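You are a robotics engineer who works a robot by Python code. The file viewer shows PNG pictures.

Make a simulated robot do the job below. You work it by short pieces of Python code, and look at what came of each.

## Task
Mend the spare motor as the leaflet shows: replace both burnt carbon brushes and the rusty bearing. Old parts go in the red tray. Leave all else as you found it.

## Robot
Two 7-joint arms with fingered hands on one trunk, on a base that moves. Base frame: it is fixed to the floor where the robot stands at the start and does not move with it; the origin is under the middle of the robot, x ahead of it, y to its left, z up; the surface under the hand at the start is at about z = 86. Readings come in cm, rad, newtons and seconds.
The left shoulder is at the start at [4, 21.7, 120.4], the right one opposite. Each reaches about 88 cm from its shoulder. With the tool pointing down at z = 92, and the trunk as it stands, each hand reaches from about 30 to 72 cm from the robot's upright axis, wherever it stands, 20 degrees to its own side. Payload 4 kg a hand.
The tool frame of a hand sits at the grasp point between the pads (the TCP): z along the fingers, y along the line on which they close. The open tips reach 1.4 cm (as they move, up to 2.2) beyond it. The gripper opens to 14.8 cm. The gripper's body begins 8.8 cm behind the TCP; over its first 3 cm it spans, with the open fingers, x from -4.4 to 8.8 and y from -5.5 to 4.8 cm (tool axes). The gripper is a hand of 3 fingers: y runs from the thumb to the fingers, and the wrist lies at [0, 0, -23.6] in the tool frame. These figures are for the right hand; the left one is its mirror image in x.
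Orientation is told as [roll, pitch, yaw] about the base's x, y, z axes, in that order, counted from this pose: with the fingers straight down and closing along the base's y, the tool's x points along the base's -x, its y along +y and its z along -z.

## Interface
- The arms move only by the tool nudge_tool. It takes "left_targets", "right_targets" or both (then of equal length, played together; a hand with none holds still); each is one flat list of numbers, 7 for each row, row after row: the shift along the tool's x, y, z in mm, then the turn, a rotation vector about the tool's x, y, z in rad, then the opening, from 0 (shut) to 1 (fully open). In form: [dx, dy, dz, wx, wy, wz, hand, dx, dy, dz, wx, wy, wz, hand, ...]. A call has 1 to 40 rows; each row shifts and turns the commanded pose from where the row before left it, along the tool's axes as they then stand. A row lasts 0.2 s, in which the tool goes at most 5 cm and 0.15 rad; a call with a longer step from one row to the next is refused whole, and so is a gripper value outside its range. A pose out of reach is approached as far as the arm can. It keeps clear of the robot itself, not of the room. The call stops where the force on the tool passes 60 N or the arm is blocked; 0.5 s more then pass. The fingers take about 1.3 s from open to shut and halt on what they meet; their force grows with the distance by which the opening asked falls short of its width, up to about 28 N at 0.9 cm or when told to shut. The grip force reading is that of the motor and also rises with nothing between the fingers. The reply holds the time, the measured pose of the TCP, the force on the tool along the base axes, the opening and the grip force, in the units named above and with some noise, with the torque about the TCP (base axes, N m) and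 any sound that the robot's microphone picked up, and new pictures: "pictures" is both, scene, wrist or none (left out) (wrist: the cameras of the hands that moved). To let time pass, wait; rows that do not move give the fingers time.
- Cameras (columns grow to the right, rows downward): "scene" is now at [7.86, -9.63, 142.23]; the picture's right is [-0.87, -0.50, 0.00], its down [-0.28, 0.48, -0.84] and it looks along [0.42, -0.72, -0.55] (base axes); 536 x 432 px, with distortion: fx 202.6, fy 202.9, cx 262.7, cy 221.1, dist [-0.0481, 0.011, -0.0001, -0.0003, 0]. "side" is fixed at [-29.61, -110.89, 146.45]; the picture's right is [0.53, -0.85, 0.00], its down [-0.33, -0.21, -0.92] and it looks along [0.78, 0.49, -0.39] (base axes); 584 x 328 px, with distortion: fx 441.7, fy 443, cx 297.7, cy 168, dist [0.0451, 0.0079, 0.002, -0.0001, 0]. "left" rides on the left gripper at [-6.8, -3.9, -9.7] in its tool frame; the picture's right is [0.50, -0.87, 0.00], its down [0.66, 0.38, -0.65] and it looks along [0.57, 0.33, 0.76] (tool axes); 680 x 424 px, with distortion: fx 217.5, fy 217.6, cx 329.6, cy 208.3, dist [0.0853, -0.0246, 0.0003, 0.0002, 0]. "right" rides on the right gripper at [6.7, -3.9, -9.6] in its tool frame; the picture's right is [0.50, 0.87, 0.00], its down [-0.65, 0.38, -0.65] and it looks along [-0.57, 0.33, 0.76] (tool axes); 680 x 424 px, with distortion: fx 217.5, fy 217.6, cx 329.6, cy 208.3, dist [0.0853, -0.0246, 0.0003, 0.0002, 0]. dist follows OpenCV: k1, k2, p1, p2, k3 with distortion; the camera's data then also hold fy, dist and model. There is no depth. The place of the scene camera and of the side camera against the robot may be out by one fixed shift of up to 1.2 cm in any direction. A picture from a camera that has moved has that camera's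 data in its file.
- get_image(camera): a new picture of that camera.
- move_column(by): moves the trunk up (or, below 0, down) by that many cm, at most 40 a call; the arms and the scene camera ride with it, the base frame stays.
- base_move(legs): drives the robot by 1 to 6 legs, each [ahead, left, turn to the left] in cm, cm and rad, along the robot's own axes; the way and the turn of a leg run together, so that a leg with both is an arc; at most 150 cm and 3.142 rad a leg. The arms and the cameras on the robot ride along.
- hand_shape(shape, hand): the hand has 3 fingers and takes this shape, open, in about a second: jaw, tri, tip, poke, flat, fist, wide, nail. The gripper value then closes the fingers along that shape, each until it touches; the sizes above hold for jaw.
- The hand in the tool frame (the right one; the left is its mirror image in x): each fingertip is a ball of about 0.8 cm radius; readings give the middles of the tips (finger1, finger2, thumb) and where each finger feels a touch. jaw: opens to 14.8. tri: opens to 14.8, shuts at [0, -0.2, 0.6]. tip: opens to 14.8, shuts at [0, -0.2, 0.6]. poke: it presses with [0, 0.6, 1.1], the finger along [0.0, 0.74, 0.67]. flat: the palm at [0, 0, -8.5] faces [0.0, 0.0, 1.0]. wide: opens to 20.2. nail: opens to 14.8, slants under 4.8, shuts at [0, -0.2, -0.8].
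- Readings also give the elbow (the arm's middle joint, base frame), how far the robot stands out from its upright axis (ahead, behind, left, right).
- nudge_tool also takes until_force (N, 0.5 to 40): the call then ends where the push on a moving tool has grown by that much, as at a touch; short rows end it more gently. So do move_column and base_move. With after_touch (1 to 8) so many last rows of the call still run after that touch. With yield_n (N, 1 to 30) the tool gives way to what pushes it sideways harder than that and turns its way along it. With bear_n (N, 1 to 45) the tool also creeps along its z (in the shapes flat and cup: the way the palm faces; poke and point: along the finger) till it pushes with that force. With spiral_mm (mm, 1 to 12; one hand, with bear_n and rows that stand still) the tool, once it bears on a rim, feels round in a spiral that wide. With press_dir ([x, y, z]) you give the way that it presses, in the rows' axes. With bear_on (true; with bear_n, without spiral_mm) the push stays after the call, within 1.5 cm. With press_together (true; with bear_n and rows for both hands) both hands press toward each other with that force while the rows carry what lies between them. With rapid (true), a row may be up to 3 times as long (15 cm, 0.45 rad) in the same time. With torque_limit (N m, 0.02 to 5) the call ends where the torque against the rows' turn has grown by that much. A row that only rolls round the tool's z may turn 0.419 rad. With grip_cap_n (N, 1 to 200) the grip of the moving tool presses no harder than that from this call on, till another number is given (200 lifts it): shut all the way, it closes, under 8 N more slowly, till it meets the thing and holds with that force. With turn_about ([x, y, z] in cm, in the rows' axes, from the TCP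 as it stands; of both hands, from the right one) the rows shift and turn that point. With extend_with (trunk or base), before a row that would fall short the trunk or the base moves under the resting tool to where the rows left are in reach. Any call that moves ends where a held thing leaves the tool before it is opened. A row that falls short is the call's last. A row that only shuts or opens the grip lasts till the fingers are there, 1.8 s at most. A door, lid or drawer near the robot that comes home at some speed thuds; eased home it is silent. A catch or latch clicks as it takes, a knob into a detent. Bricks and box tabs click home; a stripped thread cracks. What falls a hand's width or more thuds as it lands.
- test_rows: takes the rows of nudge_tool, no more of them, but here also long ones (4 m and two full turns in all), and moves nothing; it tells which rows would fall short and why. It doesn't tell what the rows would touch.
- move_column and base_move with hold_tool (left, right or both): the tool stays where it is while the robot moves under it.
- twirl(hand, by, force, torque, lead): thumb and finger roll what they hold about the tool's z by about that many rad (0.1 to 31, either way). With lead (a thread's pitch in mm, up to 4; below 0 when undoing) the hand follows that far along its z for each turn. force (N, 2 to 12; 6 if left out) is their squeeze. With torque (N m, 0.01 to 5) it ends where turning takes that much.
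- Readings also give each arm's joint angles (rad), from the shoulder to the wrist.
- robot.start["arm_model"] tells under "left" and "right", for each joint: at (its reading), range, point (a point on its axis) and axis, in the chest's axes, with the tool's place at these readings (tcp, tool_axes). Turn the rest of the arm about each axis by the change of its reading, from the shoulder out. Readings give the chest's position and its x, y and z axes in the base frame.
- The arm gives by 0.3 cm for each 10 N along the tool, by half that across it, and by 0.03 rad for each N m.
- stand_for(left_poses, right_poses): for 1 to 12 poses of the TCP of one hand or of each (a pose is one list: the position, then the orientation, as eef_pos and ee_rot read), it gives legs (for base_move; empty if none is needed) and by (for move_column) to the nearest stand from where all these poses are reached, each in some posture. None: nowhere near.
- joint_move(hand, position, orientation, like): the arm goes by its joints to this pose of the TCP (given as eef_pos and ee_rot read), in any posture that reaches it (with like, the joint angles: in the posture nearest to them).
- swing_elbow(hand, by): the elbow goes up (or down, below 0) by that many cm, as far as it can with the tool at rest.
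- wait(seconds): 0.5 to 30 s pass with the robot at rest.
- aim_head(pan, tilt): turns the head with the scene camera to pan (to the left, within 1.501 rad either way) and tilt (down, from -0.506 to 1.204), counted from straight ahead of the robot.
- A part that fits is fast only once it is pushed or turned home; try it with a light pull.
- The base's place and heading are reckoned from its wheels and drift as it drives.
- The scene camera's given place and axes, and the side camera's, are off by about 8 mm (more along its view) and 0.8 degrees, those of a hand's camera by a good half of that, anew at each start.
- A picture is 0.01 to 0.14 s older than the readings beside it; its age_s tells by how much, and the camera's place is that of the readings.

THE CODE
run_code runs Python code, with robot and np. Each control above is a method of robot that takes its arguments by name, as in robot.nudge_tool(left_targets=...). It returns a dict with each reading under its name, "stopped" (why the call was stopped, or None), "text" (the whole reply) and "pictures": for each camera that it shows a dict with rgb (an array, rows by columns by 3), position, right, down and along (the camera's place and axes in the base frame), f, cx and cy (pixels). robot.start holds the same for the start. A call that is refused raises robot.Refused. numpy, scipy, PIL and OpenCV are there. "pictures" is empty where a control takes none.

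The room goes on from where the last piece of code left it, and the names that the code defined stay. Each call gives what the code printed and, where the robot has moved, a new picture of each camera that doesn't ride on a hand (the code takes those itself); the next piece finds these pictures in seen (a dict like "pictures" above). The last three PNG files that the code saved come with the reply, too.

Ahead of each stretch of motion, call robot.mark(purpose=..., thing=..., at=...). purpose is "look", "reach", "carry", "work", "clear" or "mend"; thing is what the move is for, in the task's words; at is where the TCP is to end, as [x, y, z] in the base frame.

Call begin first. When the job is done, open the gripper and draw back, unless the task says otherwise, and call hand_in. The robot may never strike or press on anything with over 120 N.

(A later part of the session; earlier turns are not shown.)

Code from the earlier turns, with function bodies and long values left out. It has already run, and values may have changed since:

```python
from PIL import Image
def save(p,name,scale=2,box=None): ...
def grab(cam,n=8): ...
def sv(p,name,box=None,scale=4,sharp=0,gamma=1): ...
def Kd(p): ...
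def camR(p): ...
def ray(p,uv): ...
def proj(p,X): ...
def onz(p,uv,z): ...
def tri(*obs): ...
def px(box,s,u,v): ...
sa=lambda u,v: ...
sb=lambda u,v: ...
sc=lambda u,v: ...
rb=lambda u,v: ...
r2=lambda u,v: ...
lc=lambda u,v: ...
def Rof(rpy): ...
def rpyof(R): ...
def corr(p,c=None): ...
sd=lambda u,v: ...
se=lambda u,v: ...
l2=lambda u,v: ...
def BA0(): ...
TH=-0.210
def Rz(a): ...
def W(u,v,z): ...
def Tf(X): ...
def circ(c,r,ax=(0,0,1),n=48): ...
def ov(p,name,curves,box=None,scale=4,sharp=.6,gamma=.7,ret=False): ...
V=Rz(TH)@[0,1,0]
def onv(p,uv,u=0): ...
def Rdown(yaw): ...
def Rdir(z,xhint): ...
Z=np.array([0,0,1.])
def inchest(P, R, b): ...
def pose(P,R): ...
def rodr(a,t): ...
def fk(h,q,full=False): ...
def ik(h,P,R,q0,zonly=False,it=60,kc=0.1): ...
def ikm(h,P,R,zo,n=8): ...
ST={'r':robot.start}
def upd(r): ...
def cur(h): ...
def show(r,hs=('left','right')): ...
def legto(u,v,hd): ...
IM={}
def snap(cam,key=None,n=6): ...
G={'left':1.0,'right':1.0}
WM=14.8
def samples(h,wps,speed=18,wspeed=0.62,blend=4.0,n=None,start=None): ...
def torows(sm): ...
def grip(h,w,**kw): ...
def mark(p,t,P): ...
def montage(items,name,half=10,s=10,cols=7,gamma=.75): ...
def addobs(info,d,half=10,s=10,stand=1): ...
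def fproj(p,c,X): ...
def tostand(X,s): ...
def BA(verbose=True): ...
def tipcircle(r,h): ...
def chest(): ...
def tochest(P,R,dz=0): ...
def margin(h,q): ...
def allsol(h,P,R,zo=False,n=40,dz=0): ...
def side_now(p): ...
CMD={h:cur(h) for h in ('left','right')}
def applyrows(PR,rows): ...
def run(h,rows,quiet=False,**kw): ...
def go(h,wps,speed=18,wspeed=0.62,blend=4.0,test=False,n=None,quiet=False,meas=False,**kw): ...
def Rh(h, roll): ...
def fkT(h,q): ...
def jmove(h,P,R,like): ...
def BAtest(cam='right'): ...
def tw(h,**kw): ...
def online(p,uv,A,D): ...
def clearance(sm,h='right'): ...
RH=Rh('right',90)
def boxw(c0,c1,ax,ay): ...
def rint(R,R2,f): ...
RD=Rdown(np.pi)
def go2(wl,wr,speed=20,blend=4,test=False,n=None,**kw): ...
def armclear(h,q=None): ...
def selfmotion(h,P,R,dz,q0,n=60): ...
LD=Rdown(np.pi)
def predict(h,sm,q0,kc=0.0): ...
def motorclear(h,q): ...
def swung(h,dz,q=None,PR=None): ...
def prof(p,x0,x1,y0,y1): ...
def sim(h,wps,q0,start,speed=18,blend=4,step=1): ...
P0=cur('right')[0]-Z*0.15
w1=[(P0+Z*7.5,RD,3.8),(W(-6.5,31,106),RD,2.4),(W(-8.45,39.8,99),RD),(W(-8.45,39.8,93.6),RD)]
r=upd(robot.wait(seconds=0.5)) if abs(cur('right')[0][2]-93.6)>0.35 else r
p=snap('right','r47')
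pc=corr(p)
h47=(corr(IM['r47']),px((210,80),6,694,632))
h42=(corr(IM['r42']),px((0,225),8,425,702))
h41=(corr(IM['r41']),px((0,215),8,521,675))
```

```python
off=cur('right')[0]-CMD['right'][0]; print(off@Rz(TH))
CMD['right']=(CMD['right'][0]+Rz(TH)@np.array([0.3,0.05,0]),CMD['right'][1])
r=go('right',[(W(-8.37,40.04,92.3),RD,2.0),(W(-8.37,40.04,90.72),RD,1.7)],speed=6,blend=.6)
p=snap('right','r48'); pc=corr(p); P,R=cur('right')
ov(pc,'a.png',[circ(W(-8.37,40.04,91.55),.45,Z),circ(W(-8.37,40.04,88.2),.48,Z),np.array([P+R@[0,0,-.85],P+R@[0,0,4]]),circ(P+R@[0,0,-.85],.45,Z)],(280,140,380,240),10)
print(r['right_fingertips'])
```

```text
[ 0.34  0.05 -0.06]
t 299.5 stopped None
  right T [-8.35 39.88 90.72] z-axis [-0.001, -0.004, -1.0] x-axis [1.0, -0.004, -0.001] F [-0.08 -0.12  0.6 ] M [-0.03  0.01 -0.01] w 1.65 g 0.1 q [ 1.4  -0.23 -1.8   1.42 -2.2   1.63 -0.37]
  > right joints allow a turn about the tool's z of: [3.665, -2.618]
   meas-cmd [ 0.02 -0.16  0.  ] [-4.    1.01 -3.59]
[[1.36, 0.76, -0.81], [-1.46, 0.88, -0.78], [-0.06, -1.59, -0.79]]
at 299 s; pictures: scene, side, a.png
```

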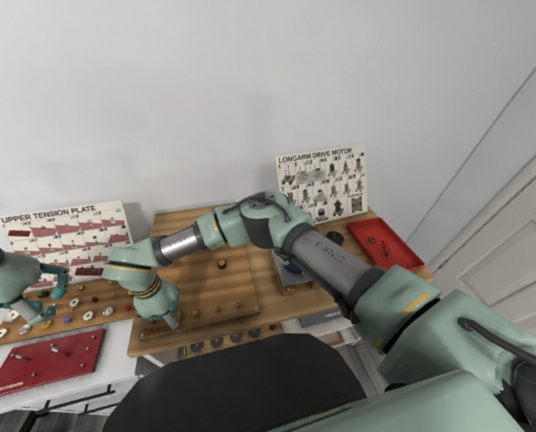

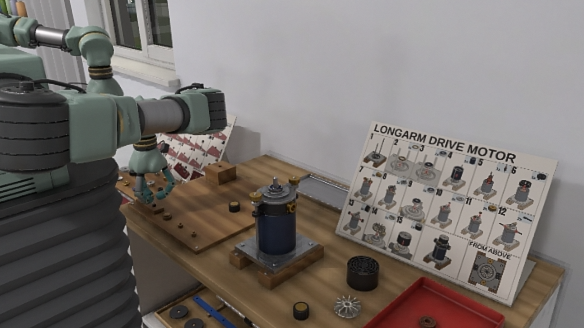

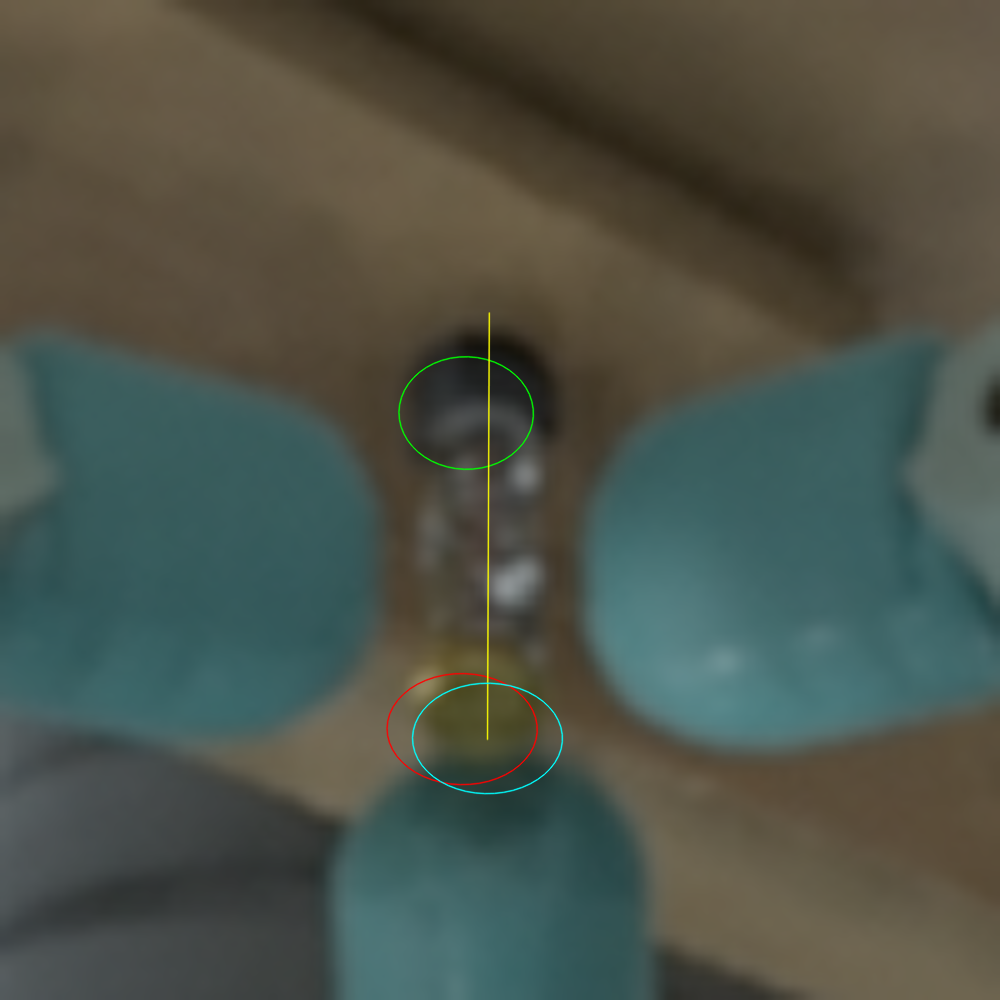

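```python
pc=corr(IM['r48']); P,R=cur('right')
h48=(pc,px((280,140),10,478,712))
print(Tf(pc['position']), Tf(P+R@[6.7,-3.9,-9.6]), Tf(IM['r48']['position']))
for z in (91.3,91.45,91.6): 
    X=onz(*h48,z); print(z,Tf(X),np.round(R.T@(X-P),2))
for z in (88.0,88.2,88.4): 
    X=onz(pc,px((280,140),10,481,385),z); print(z,Tf(X),np.round(R.T@(X-P),2))
print(Tf(tri(h48,h47)[0]),Tf(tri(h48,h42)[0]))
a=ov(corr(IM['r47']),None,[],(190,70,400,230),4,ret=True); b=ov(pc,None,[],(190,70,400,230),4,ret=True)
Image.fromarray(np.hstack([a,b])).save('a.png')
```

```text
[ -0.62  44.19 101.19] [ -1.62  43.79 100.3 ] [ -1.42  43.83 100.38]
91.3 [-8.39 39.92 91.3 ] [-0.05 -0.04 -0.58]
91.45 [-8.28 39.98 91.45] [ 0.07 -0.1  -0.73]
91.6 [-8.16 40.05 91.6 ] [ 0.19 -0.17 -0.88]
88.0 [-8.22 40.   88.  ] [ 0.13 -0.13  2.72]
88.2 [-8.1  40.06 88.2 ] [ 0.24 -0.2   2.52]
88.4 [-7.99 40.13 88.4 ] [ 0.36 -0.26  2.32]
[-8.64 39.85 91.03] [-8.3  39.98 91.58]
at 299 s; pictures: a.png
```

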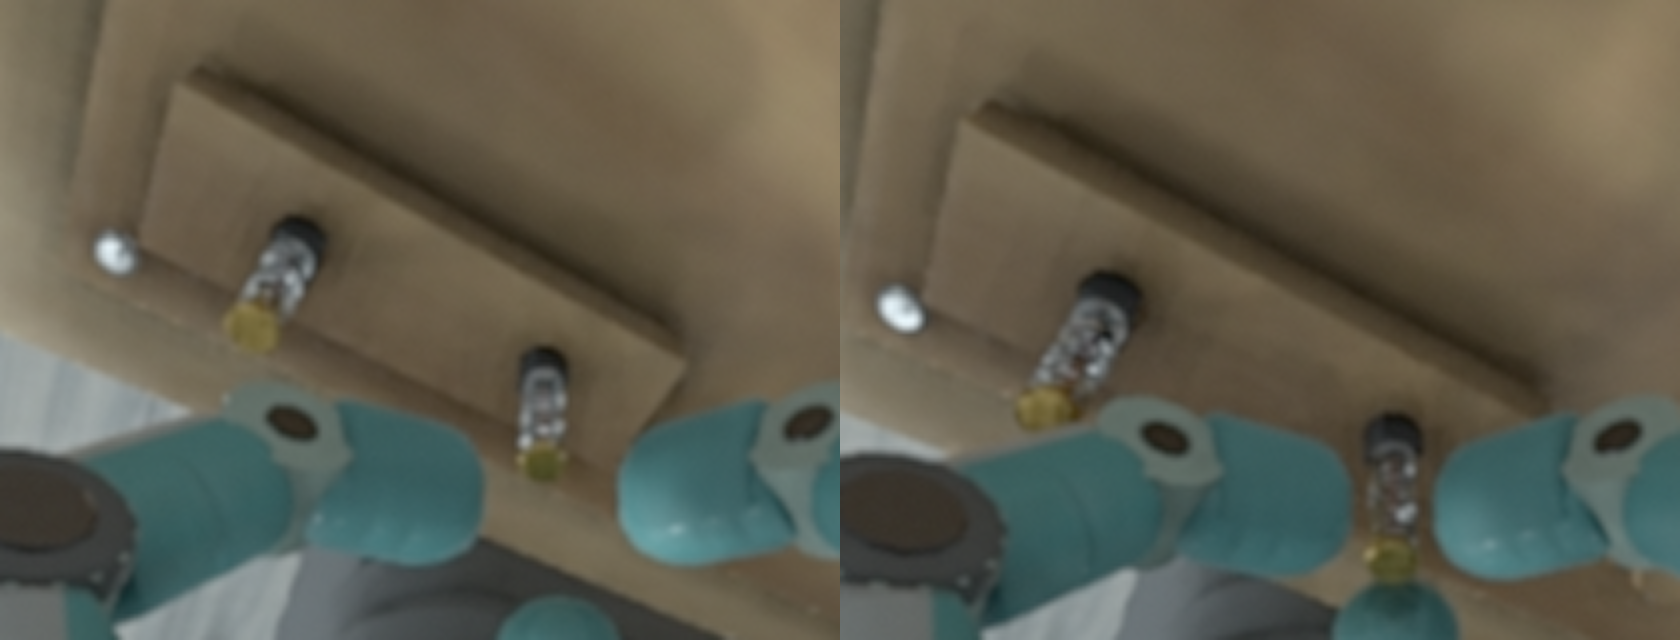

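```python
r=run('right',[0.7,-1.1,0.8,0,0,0,1.3/WM, 0,0,0,0,0,0,0],grip_cap_n=8)
p=snap('right','r49'); pc=corr(p); P,R=cur('right')
ov(pc,'a.png',[np.array([P+R@[0,0,-.85],P+R@[0,0,4]]),circ(P+R@[0,0,2.5],.48,Z)],(280,140,380,240),10)
print(r['right_fingertips'])
```

```text
t 300.8 stopped None
  right T [-8.32 40.04 90.8 ] z-axis [-0.001, -0.004, -1.0] x-axis [1.0, -0.004, -0.001] F [-0.38  0.33 -0.1 ] M [0.02 0.01 0.04] w 0.48 g 8.0 q [ 1.4  -0.23 -1.8   1.42 -2.2   1.63 -0.37]
  > right joints allow a turn about the tool's z of: [3.665, -2.618]
   right_touch [[0.32, 0.17, -0.91], [-0.27, 0.15, -0.94], [-0.01, -0.42, -0.95]]
   meas-cmd [-0.02 -0.11  0.16] [-4.    1.01 -3.59]
[[0.77, 0.38, -0.88], [-0.83, 0.35, -0.92], [0.03, -1.02, -0.89]]
at 301 s; pictures: scene, side, a.png
```

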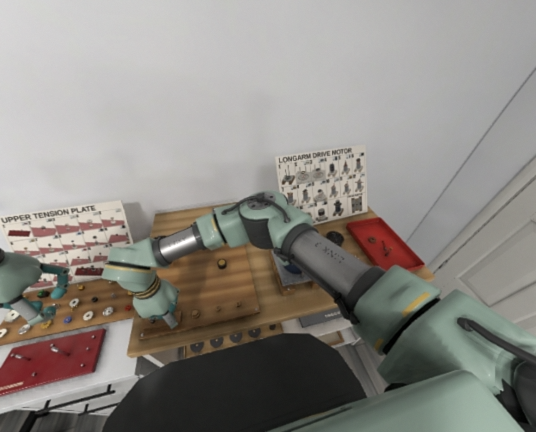

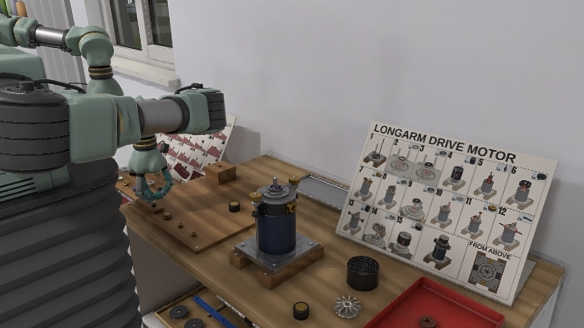

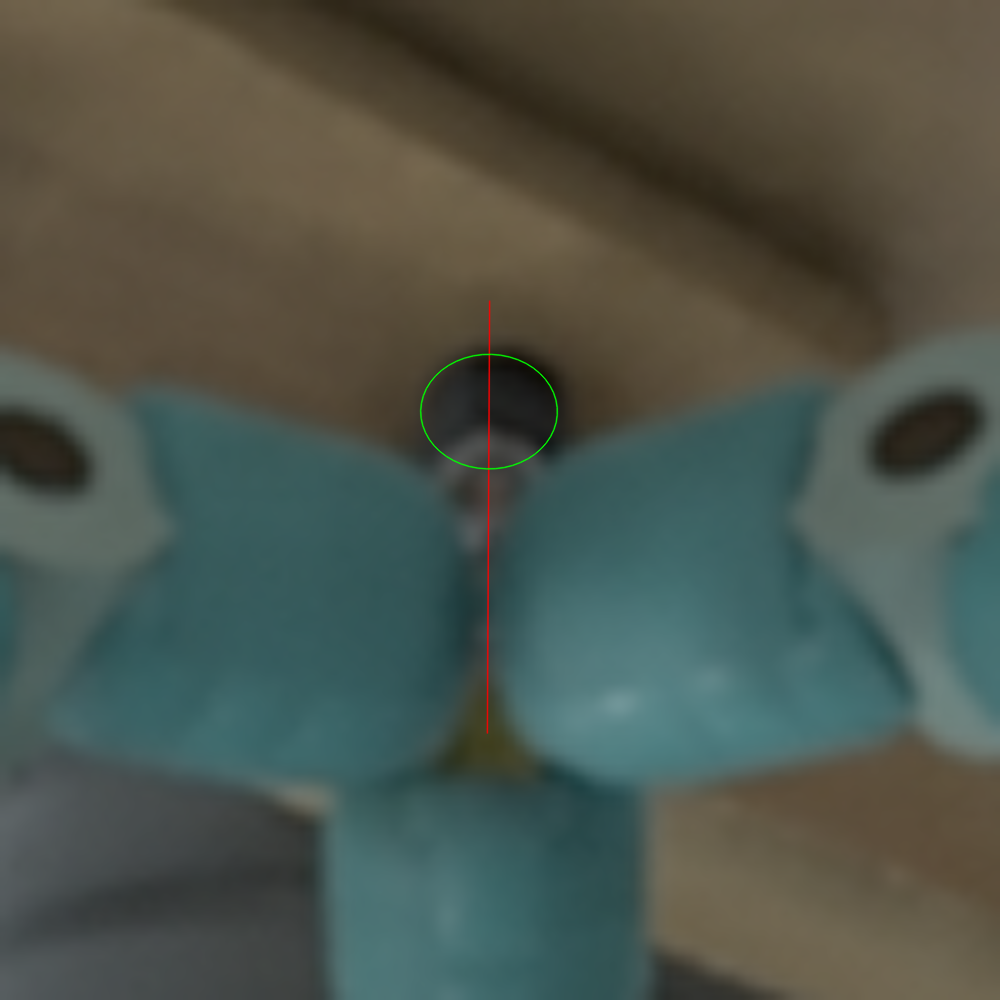

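```python
P0=CMD['right'][0]
w2=[(P0+Z*8,RD),(W(-9,24,111),RD),(W(-9,-4,112.5),rint(RD,RH,.5)),(W(-2.5,-11.8,105),rint(RD,RH,.92)),(W(0.05,-11.6,101.7),RH),(W(0.05,-10.6,101.7),RH)]
sm2,qs2=sim('right',w2,ST['r']['right_joint angles'],(*CMD['right'],0),blend=3)
for P,R,g in sm2[14:]: print('tip',Tf(P+R@[0,0,3.8]))
go('right',w2,test=True,blend=3)
wl=[(W(-8.4,47,100),LD,2.2),(W(-8.35,45.05,93.6),LD)]
sml,qsl=sim('left',wl,ST['r']['left_joint angles'],(*CMD['left'],G['left']))
go('left',wl,test=True)
```

```text
[-8.3  40.15 90.64] [ 1.4  -0.23 -1.8   1.42 -2.2   1.63 -0.37] [ -8.55  13.1  120.84] 20.6
[-8.3  40.15 92.19] [ 1.42 -0.22 -1.78  1.43 -2.18  1.64 -0.38] [ -8.33  12.83 121.62] 21.0
[-8.3  40.15 95.3 ] [ 1.48 -0.22 -1.75  1.46 -2.15  1.68 -0.39] [ -7.98  12.64 123.73] 22.4
[-8.33 39.46 98.53] [ 1.54 -0.19 -1.71  1.51 -2.12  1.72 -0.39] [ -7.58  11.8  125.96] 23.6
[ -8.43  37.14 100.95] [ 1.59 -0.13 -1.68  1.61 -2.1   1.75 -0.38] [ -6.96   9.41 127.68] 23.8
[ -8.55  34.3  103.11] [ 1.63 -0.05 -1.66  1.71 -2.07  1.78 -0.37] [ -6.52   6.55 129.24] 24.1
[ -8.68  31.47 105.28] [ 1.67  0.03 -1.63  1.8  -2.05  1.8  -0.37] [ -6.38   3.69 130.78] 24.9
[ -8.8   28.64 107.45] [ 1.71  0.11 -1.6   1.87 -2.02  1.83 -0.39] [ -6.52   0.82 132.31] 26.1
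[ -8.92  25.79 109.6 ] [ 1.75  0.19 -1.58  1.94 -1.98  1.85 -0.41] [ -6.95  -2.1  133.78] 27.7
[ -8.99  22.65 110.94] [ 1.75  0.31 -1.54  2.02 -1.96  1.84 -0.43] [ -7.71  -6.27 134.05] 28.3
[ -9.    19.14 111.26] [ 1.72  0.47 -1.5   2.12 -1.95  1.79 -0.46] [ -9.27 -11.94 132.71] 28.0
[ -9.    15.57 111.45] [ 1.67  0.64 -1.44  2.2  -1.92  1.73 -0.53] [-11.9  -17.54 131.03] 27.9
[ -9.    12.01 111.64] [ 1.62  0.81 -1.39  2.23 -1.86  1.66 -0.63] [-15.52 -22.57 129.38] 28.0
[ -9.     8.44 111.83] [ 1.56  0.98 -1.35  2.23 -1.77  1.58 -0.77] [-19.83 -26.74 127.97] 27.7
[ -9.     4.88 112.02] [ 1.5   1.13 -1.31  2.2  -1.66  1.52 -0.94] [-24.39 -29.88 126.98] 27.8
[ -9.     1.31 112.22] [ 1.44  1.25 -1.28  2.14 -1.53  1.47 -1.15] [-28.65 -31.99 126.47] 28.7
[ -8.96  -2.18 112.35] [ 1.38  1.35 -1.27  2.05 -1.39  1.46 -1.37] [-32.12 -33.24 126.31] 30.4
[ -8.34  -4.67 111.74] [ 1.31  1.4  -1.28  1.93 -1.25  1.45 -1.58] [-33.84 -33.7  125.97] 31.3
[ -7.17  -6.2  110.39] [ 1.24  1.4  -1.3   1.8  -1.11  1.44 -1.79] [-33.89 -33.68 125.17] 31.4
[ -5.96  -7.65 108.99] [ 1.16  1.37 -1.32  1.66 -0.98  1.49 -2.  ] [-33.15 -33.4  124.05] 31.9
[ -4.75  -9.1  107.59] [ 1.09  1.32 -1.33  1.49 -0.88  1.59 -2.21] [-31.8  -32.82 122.52] 32.8
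[ -3.54 -10.56 106.19] [ 1.03  1.24 -1.34  1.3  -0.83  1.75 -2.41] [-29.94 -31.84 120.53] 34.0
[ -2.1  -11.64 104.47] [ 0.98  1.14 -1.35  1.07 -0.83  1.95 -2.61] [-27.36 -30.08 117.93] 34.1
[ -0.29 -11.63 102.14] [ 0.95  0.99 -1.37  0.81 -0.89  2.18 -2.81] [-24.   -27.09 114.87] 31.7
[  0.05 -10.6  101.7 ] [ 0.94  0.97 -1.37  0.81 -0.86  2.16 -2.8 ] [-23.7  -26.66 114.33] 30.8
[  0.05 -10.6  101.7 ] [ 0.94  0.97 -1.37  0.81 -0.86  2.16 -2.8 ] [-23.7  -26.66 114.33] 30.8
tip [ -9.     6.82 108.76]
tip [ -9.     3.57 109.16]
tip [ -8.96   0.38 109.54]
tip [ -8.34  -1.82 109.22]
tip [ -7.17  -3.06 108.24]
tip [ -5.96  -4.27 107.25]
tip [ -4.75  -5.54 106.28]
tip [ -3.54  -6.86 105.33]
tip [ -2.1   -7.86 104.05]
tip [ -0.29  -7.83 102.07]
tip [  0.05  -6.8  101.7 ]
24 every row is in reach
right fingertips at the last pose, as now bent (base frame): [[38.8, -72.4, 101.5], [37.2, -72.1, 101.5], [38.0, -72.3, 102.9]]
[ -8.  60. 106.] [ 2.11  1.22 -2.16  2.1  -1.96  1.69  1.87] [-29.26  78.56 133.42] 61.8
[ -8.04  58.75 105.42] [ 2.08  1.18 -2.15  2.12 -1.96  1.66  1.95] [-27.83  77.89 133.69] 61.8
[ -8.12  56.24 104.26] [ 2.02  1.12 -2.13  2.16 -1.97  1.61  2.06] [-25.92  76.94 133.68] 60.5
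[ -8.2   53.35 102.93] [ 1.96  1.05 -2.1   2.19 -1.98  1.56  2.19] [-23.56  75.61 133.5 ] 57.4
[ -8.29  50.46 101.6 ] [ 1.9   0.98 -2.08  2.21 -2.    1.52  2.31] [-21.1   73.98 133.11] 54.3
[-8.36 47.92 99.97] [ 1.84  0.91 -2.06  2.22 -2.04  1.49  2.42] [-18.83  72.27 132.34] 51.4
[-8.38 46.29 97.54] [ 1.77  0.85 -2.06  2.21 -2.09  1.45  2.5 ] [-17.15  70.93 130.91] 49.0
[-8.36 45.45 94.92] [ 1.7   0.82 -2.07  2.19 -2.14  1.41  2.55] [-16.1   70.04 129.26] 47.4
[-8.35 45.05 93.6 ] [ 1.67  0.8  -2.08  2.18 -2.17  1.39  2.57] [-15.63  69.57 128.39] 46.7
[-8.35 45.05 93.6 ] [ 1.67  0.8  -2.08  2.18 -2.17  1.39  2.57] [-15.63  69.57 128.39] 46.7
8 left hand would fall short: row 5, 6 (row 5: the arm would meet the other arm; short by 1.8 cm and 0.0 rad; the last pose is in reach with the trunk moved by -25.0 cm; with extend_with the robot looks for a place from which the rows are in reach)
left fingertips at the last pose, as now bent (base frame): [[40.0, -16.1, 94.2], [43.4, -16.8, 94.3], [42.3, -13.6, 94.2]]
at 301 s; pictures: scene, side
```

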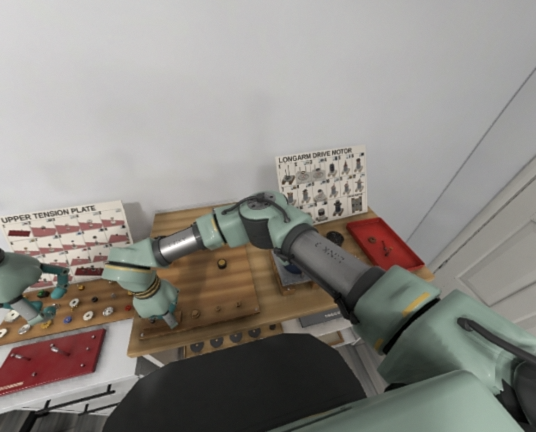

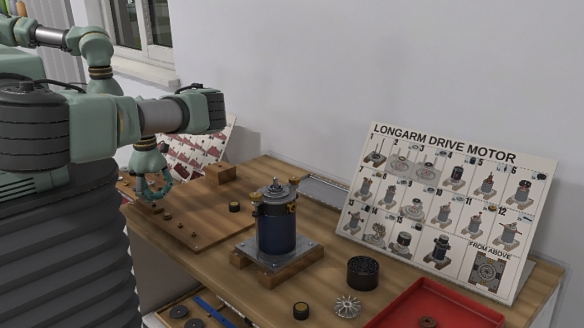

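```python
def both(sl,sr,test=False,**kw):
    n=max(len(sl),len(sr)); sl=sl+[sl[-1]]*(n-len(sl)); sr=sr+[sr[-1]]*(n-len(sr))
    ra,rb=torows(sl),torows(sr)
    if test: print(n-1,robot.test_rows(left_targets=ra,right_targets=rb)['text']); return
    r=upd(robot.nudge_tool(left_targets=ra,right_targets=rb,**kw))
    for h,rr in (('left',ra),('right',rb)):
        G[h]=rr[-1]; CMD[h]=cur(h) if (r['stopped'] or 'out of reach' in r['text']) else applyrows(CMD[h],rr)
    show(r)
    for h in CMD: print('   meas-cmd',h,(cur(h)[0]-CMD[h][0])@Rz(TH))
    return r
P0=CMD['right'][0]
sr=samples('right',w2,18,.62,3,start=(P0+Z*1.5,RD,0))
sr=[(P0,CMD['right'][1],0),(P0+Z*.6,RD,0)]+sr+[sr[-1]]
sl=samples('left',wl,12,.62,4,start=(*CMD['left'],G['left']))
sl=[sl[0]]*13+sl
both(sl,sr,test=True)
```

```text
27 every row is in reach
left fingertips at the last pose, as now bent (base frame): [[40.0, -16.1, 94.2], [43.4, -16.8, 94.3], [42.3, -13.6, 94.2]]
right fingertips at the last pose, as now bent (base frame): [[38.8, -72.5, 101.5], [37.2, -72.1, 101.5], [38.0, -72.3, 102.9]]
at 301 s; pictures: scene, side
```

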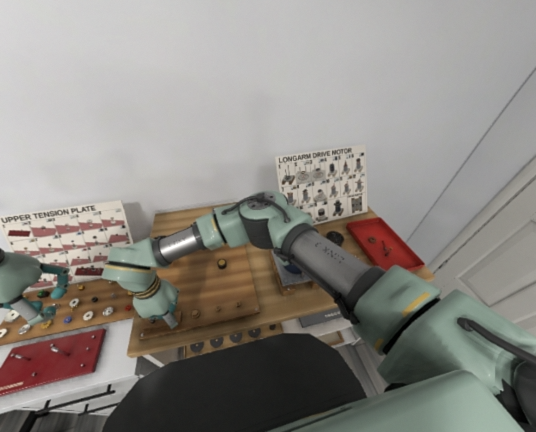

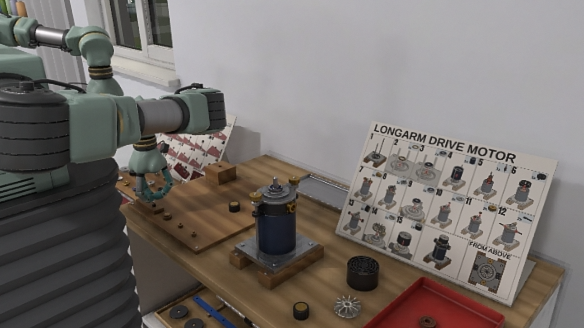

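```python
mark('carry','new carbon brush',W(0.05,-5.6,101.66))
r=both(sl,sr)
p=snap('right','r50'); pl=snap('left','l15'); s=snap('side','s50',n=12)
pc=corr(p); P,R=cur('right')
ov(pc,'a.png',[circ(W(0.02,-5.4,101.66),1.1,V),circ(W(0.02,-5.4,101.66),.575,V),np.array([P+R@[0,0,-.85],P+R@[0,0,5.2]]),circ(P+R@[0,0,3.6],.48,V)],(290,125,370,205),12)
sv(p,'b.png',(290,125,370,205),12,sharp=.8,gamma=.6)
sv(s,'c.png',(250,175,330,235),14,sharp=.6,gamma=.7)
print(r['right_fingertips'])
```

```text
t 307.3 stopped None
  left T [-8.37 44.71 93.42] z-axis [-0.0, -0.01, -1.0] x-axis [1.0, -0.006, 0.0] F [ 1.22 -0.46  0.3 ] M [0. 0. 0.] w 2.32 g 0.0 q [ 1.67  0.83 -2.06  2.2  -2.17  1.4   2.56]
  right T [ -0.25 -10.58 102.  ] z-axis [0.004, 1.0, -0.004] x-axis [1.0, -0.004, 0.0] F [0.35 0.28 0.5 ] M [-0.01  0.02  0.02] w 0.49 g 8.4 q [ 0.92  1.02 -1.3   0.94 -0.83  2.05 -2.7 ]
  > left joints allow a turn about the tool's z of: [5.76, -1.047]
  > right joints allow a turn about the tool's z of: [6.109, -0.349]
   right_touch [[0.24, 0.31, -0.82], [-0.27, 0.26, -0.91], [0.01, -0.39, -0.85]]
   meas-cmd left [-0.02 -0.34 -0.18]
   meas-cmd right [-0.3   0.02  0.3 ]
[[0.87, 0.45, -0.89], [-0.79, 0.5, -0.82], [0.03, -1.02, -0.89]]
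at 307 s; pictures: scene, side, a.png, b.png, c.png
```

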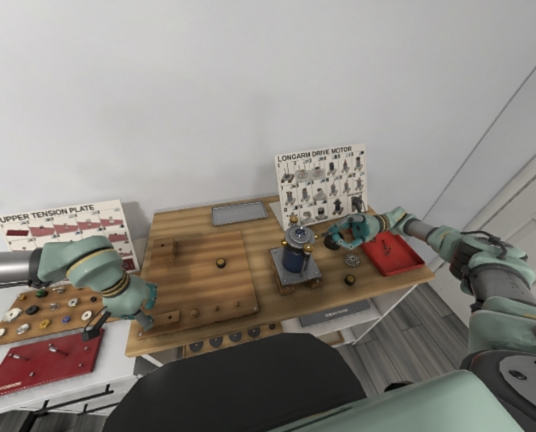

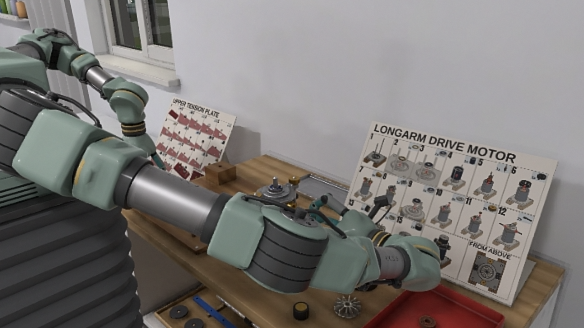

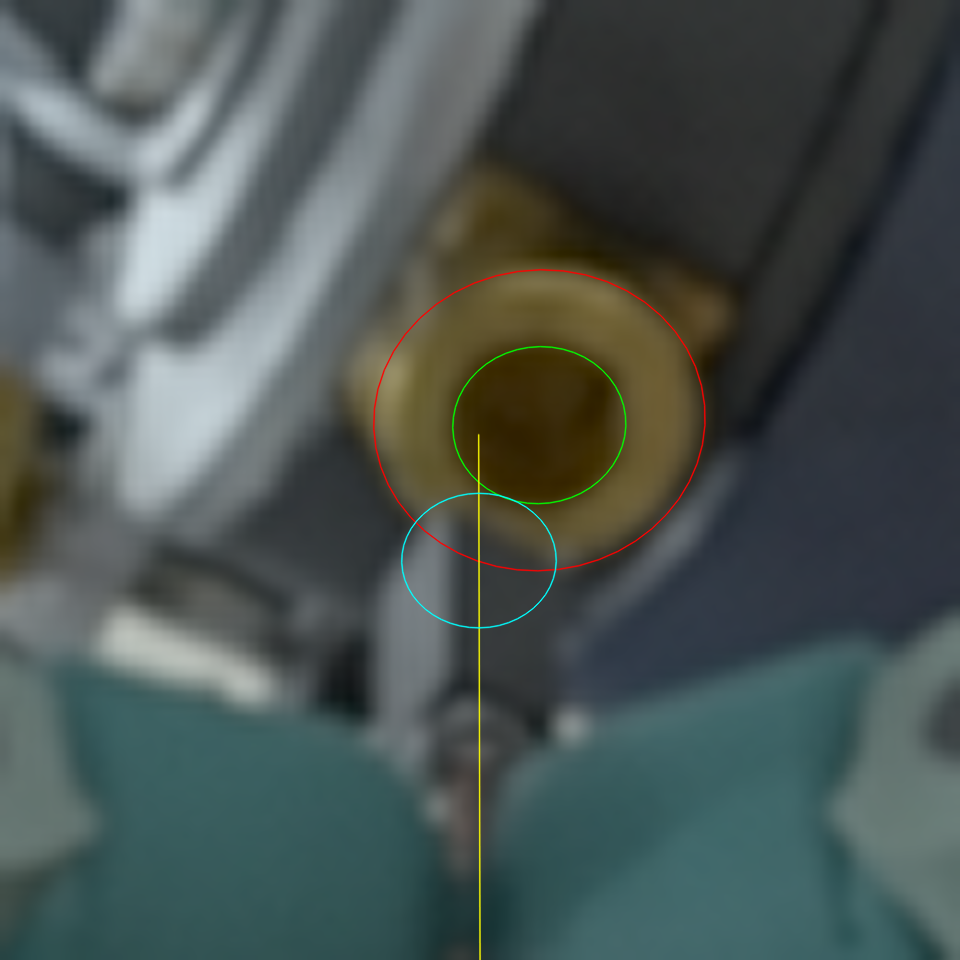

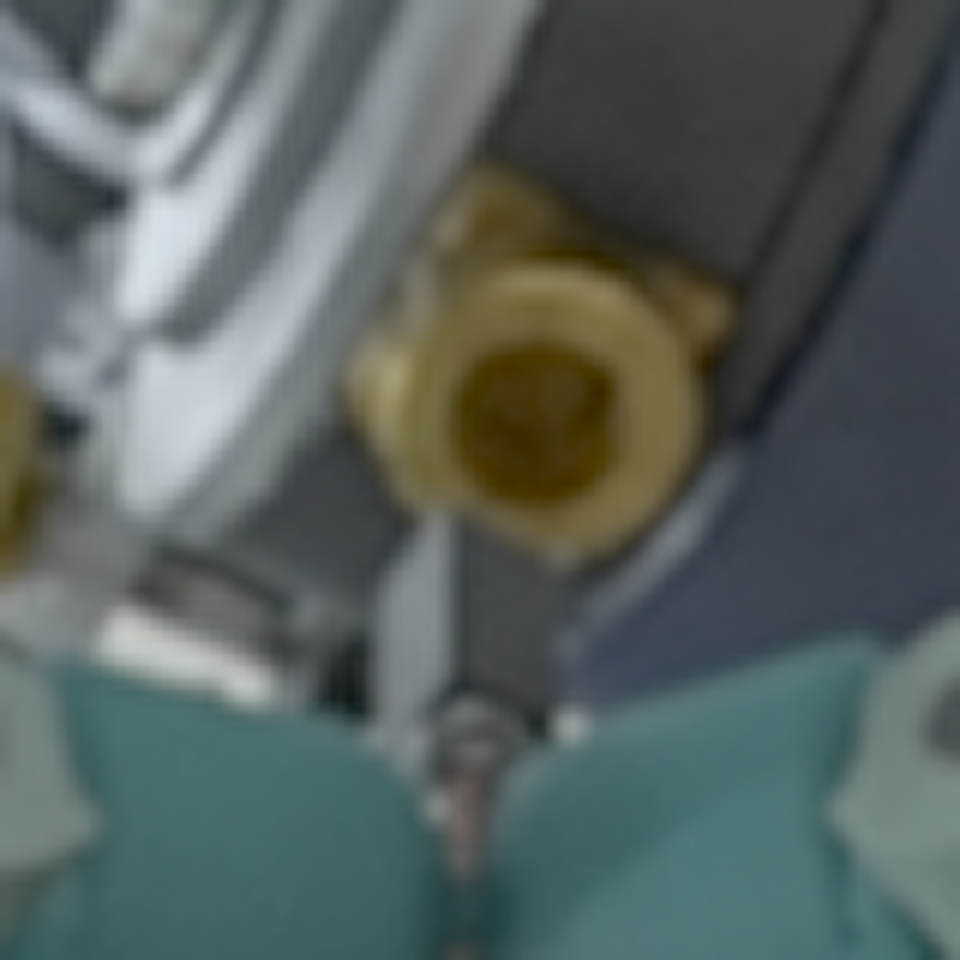

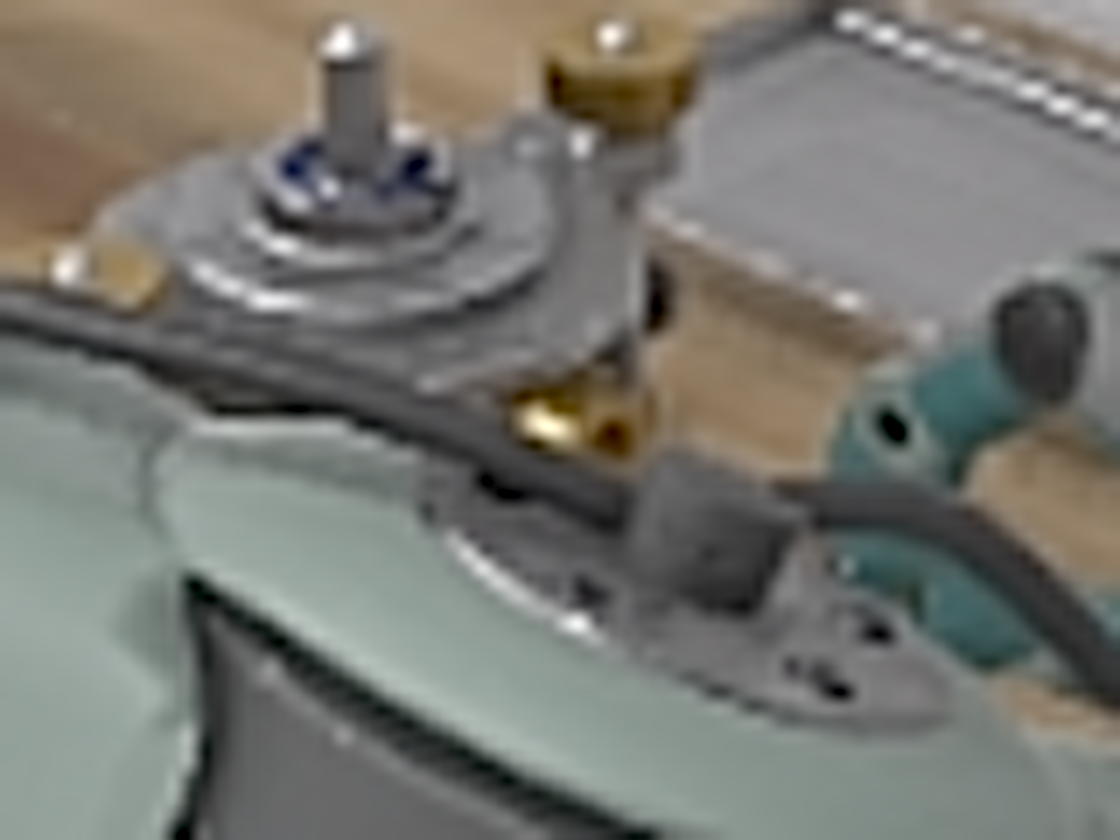

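```python
a=ov(corr(IM['r50']),None,[],(305,135,355,205),14,ret=True,gamma=.55,sharp=1.0); b=ov(corr(IM['r26']),None,[],(305,130,355,200),14,ret=True,gamma=.55,sharp=1.0)
Image.fromarray(np.hstack([a,b])).save('a.png')
pc=corr(IM['l15'])
ov(pc,'b.png',[circ(W(-8.35,45.05,91.55),.45,Z),circ(W(-8.35,45.05,88.2),.4,Z),circ(W(-8.35,40.05,88.2),.4,Z)],(200,110,400,260),6)
sv(IM['l15'],'c.png',(200,110,400,260),6,sharp=.8,gamma=.7)
```

```text
at 307 s; pictures: a.png, b.png, c.png
```

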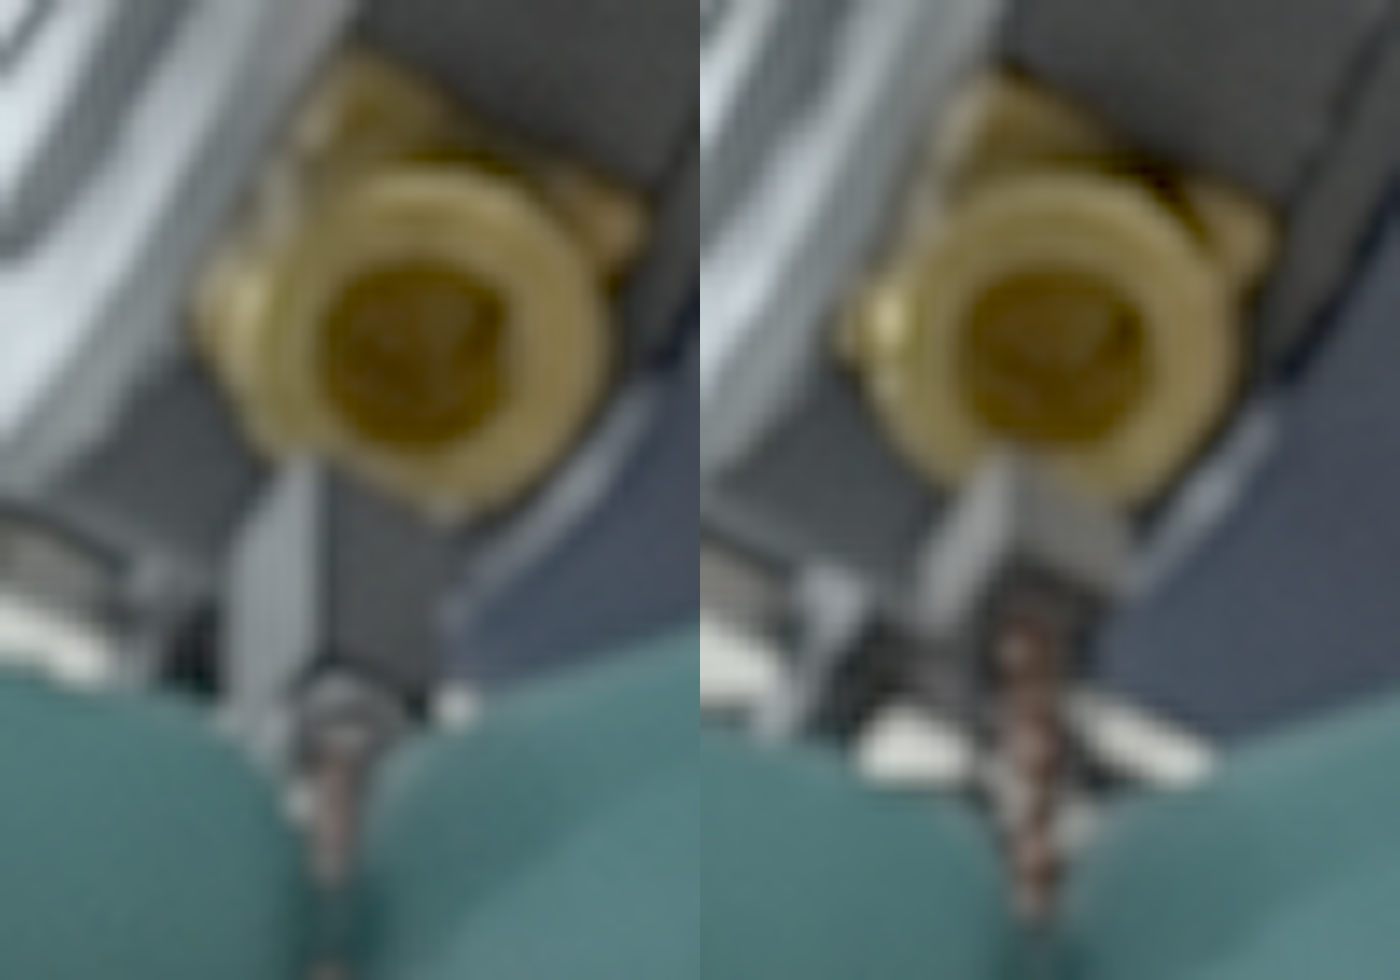

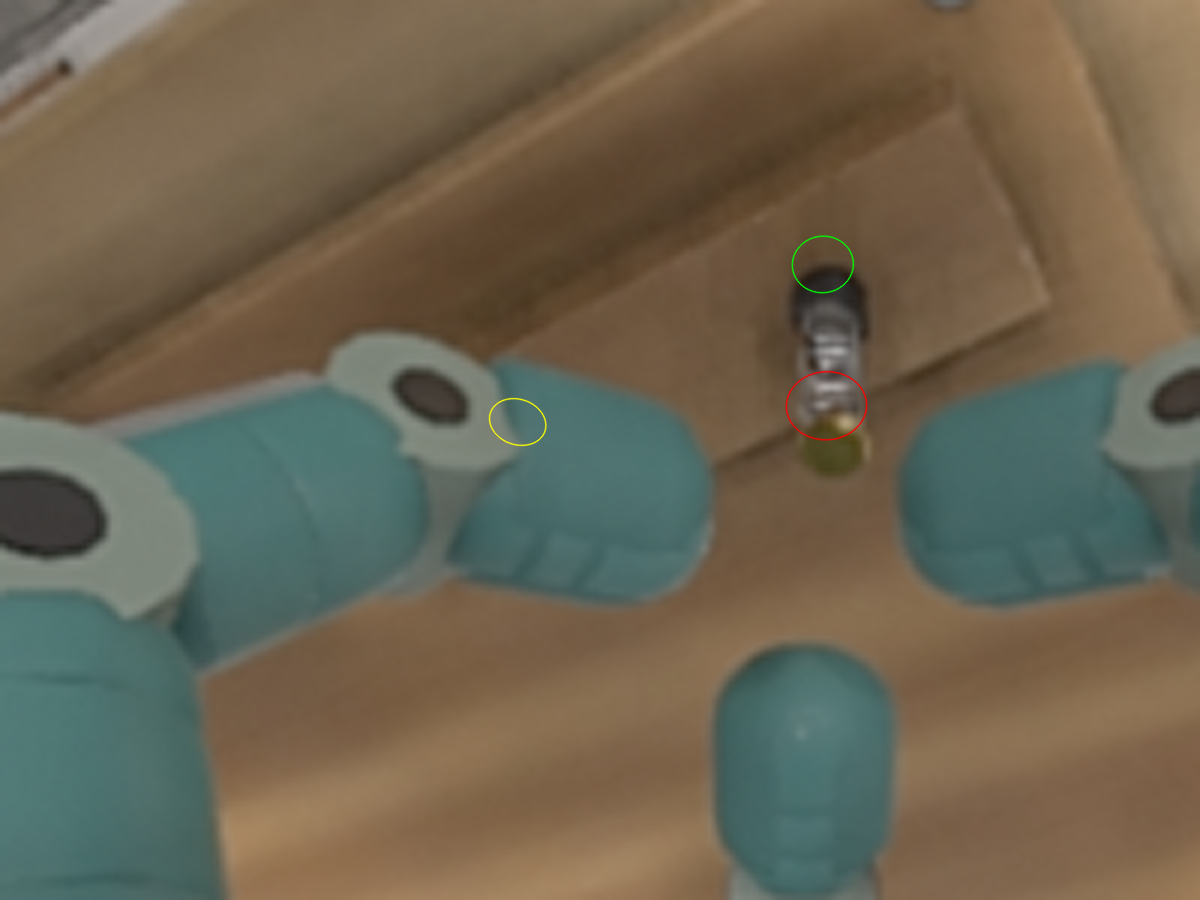

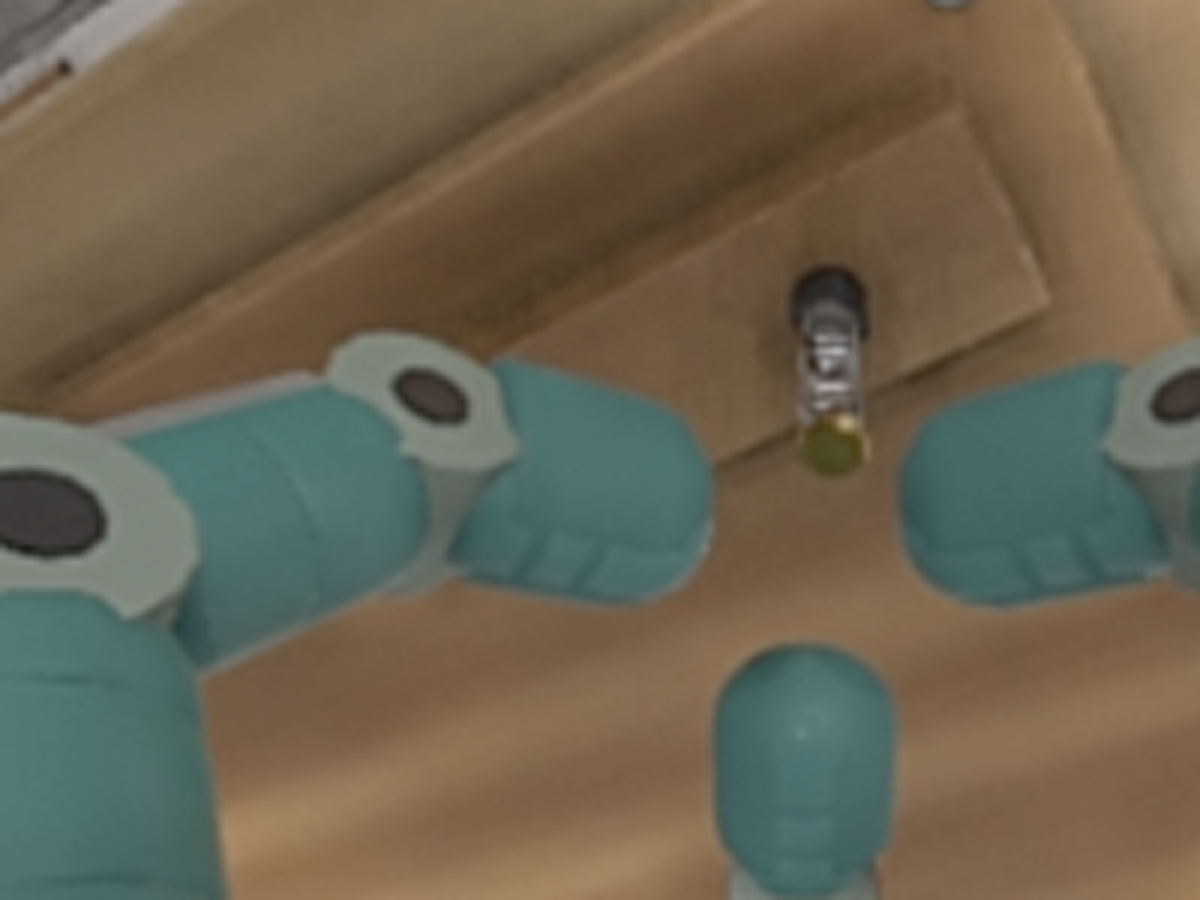

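```python
def toolpose(p):
    h=p['cam']; return np.array(p['st'][h+'_eef_pos'],float),Rof(p['st'][h+'_ee_rot'])
def camtool(p):
    # camera in the tool frame (nominal + correction), free of pose noise
    h=p['cam']; q=dict(p); s=1 if h=='right' else -1
    q['position']=np.array([6.7,-3.9,-9.6]) if h=='right' else np.array([-6.8,-3.9,-9.7])
    P,R=toolpose(p)
    for k in('right','down','along'): q[k]=R.T@np.array(p[k])
    q['position']=R.T@(np.array(p['position'])-P)
    return corr(q)
def sq(c,a,z): return np.array([[c[0]+sx*a/2,c[1]+sy*a/2,z] for sx,sy in((1,1),(1,-1),(-1,-1),(-1,1),(1,1))])
pt=camtool(IM['r50']); print(pt['position'])
a=ov(pt,None,[sq((0,0),.76,3.3),sq((0,0),.76,1.65),circ([0,0,5.2],.6)],(305,135,355,205),14,ret=True,gamma=.55,sharp=1.0)
b=ov(camtool(IM['r26']),None,[sq((0,0),.76,4.1),sq((0,0),.76,3.1),circ([0,0,6.15],.6)],(305,130,355,200),14,ret=True,gamma=.55,sharp=1.0)
Image.fromarray(np.hstack([a,b])).save('a.png')
pt=camtool(IM['r49'])
ov(pt,'b.png',[sq((0,0),.76,2.6),sq((0,0),.76,1.65)],(305,155,355,215),14,gamma=.5,sharp=1.0)
```

```text
[  7.46  -4.26 -10.47]
at 307 s; pictures: a.png, b.png
```

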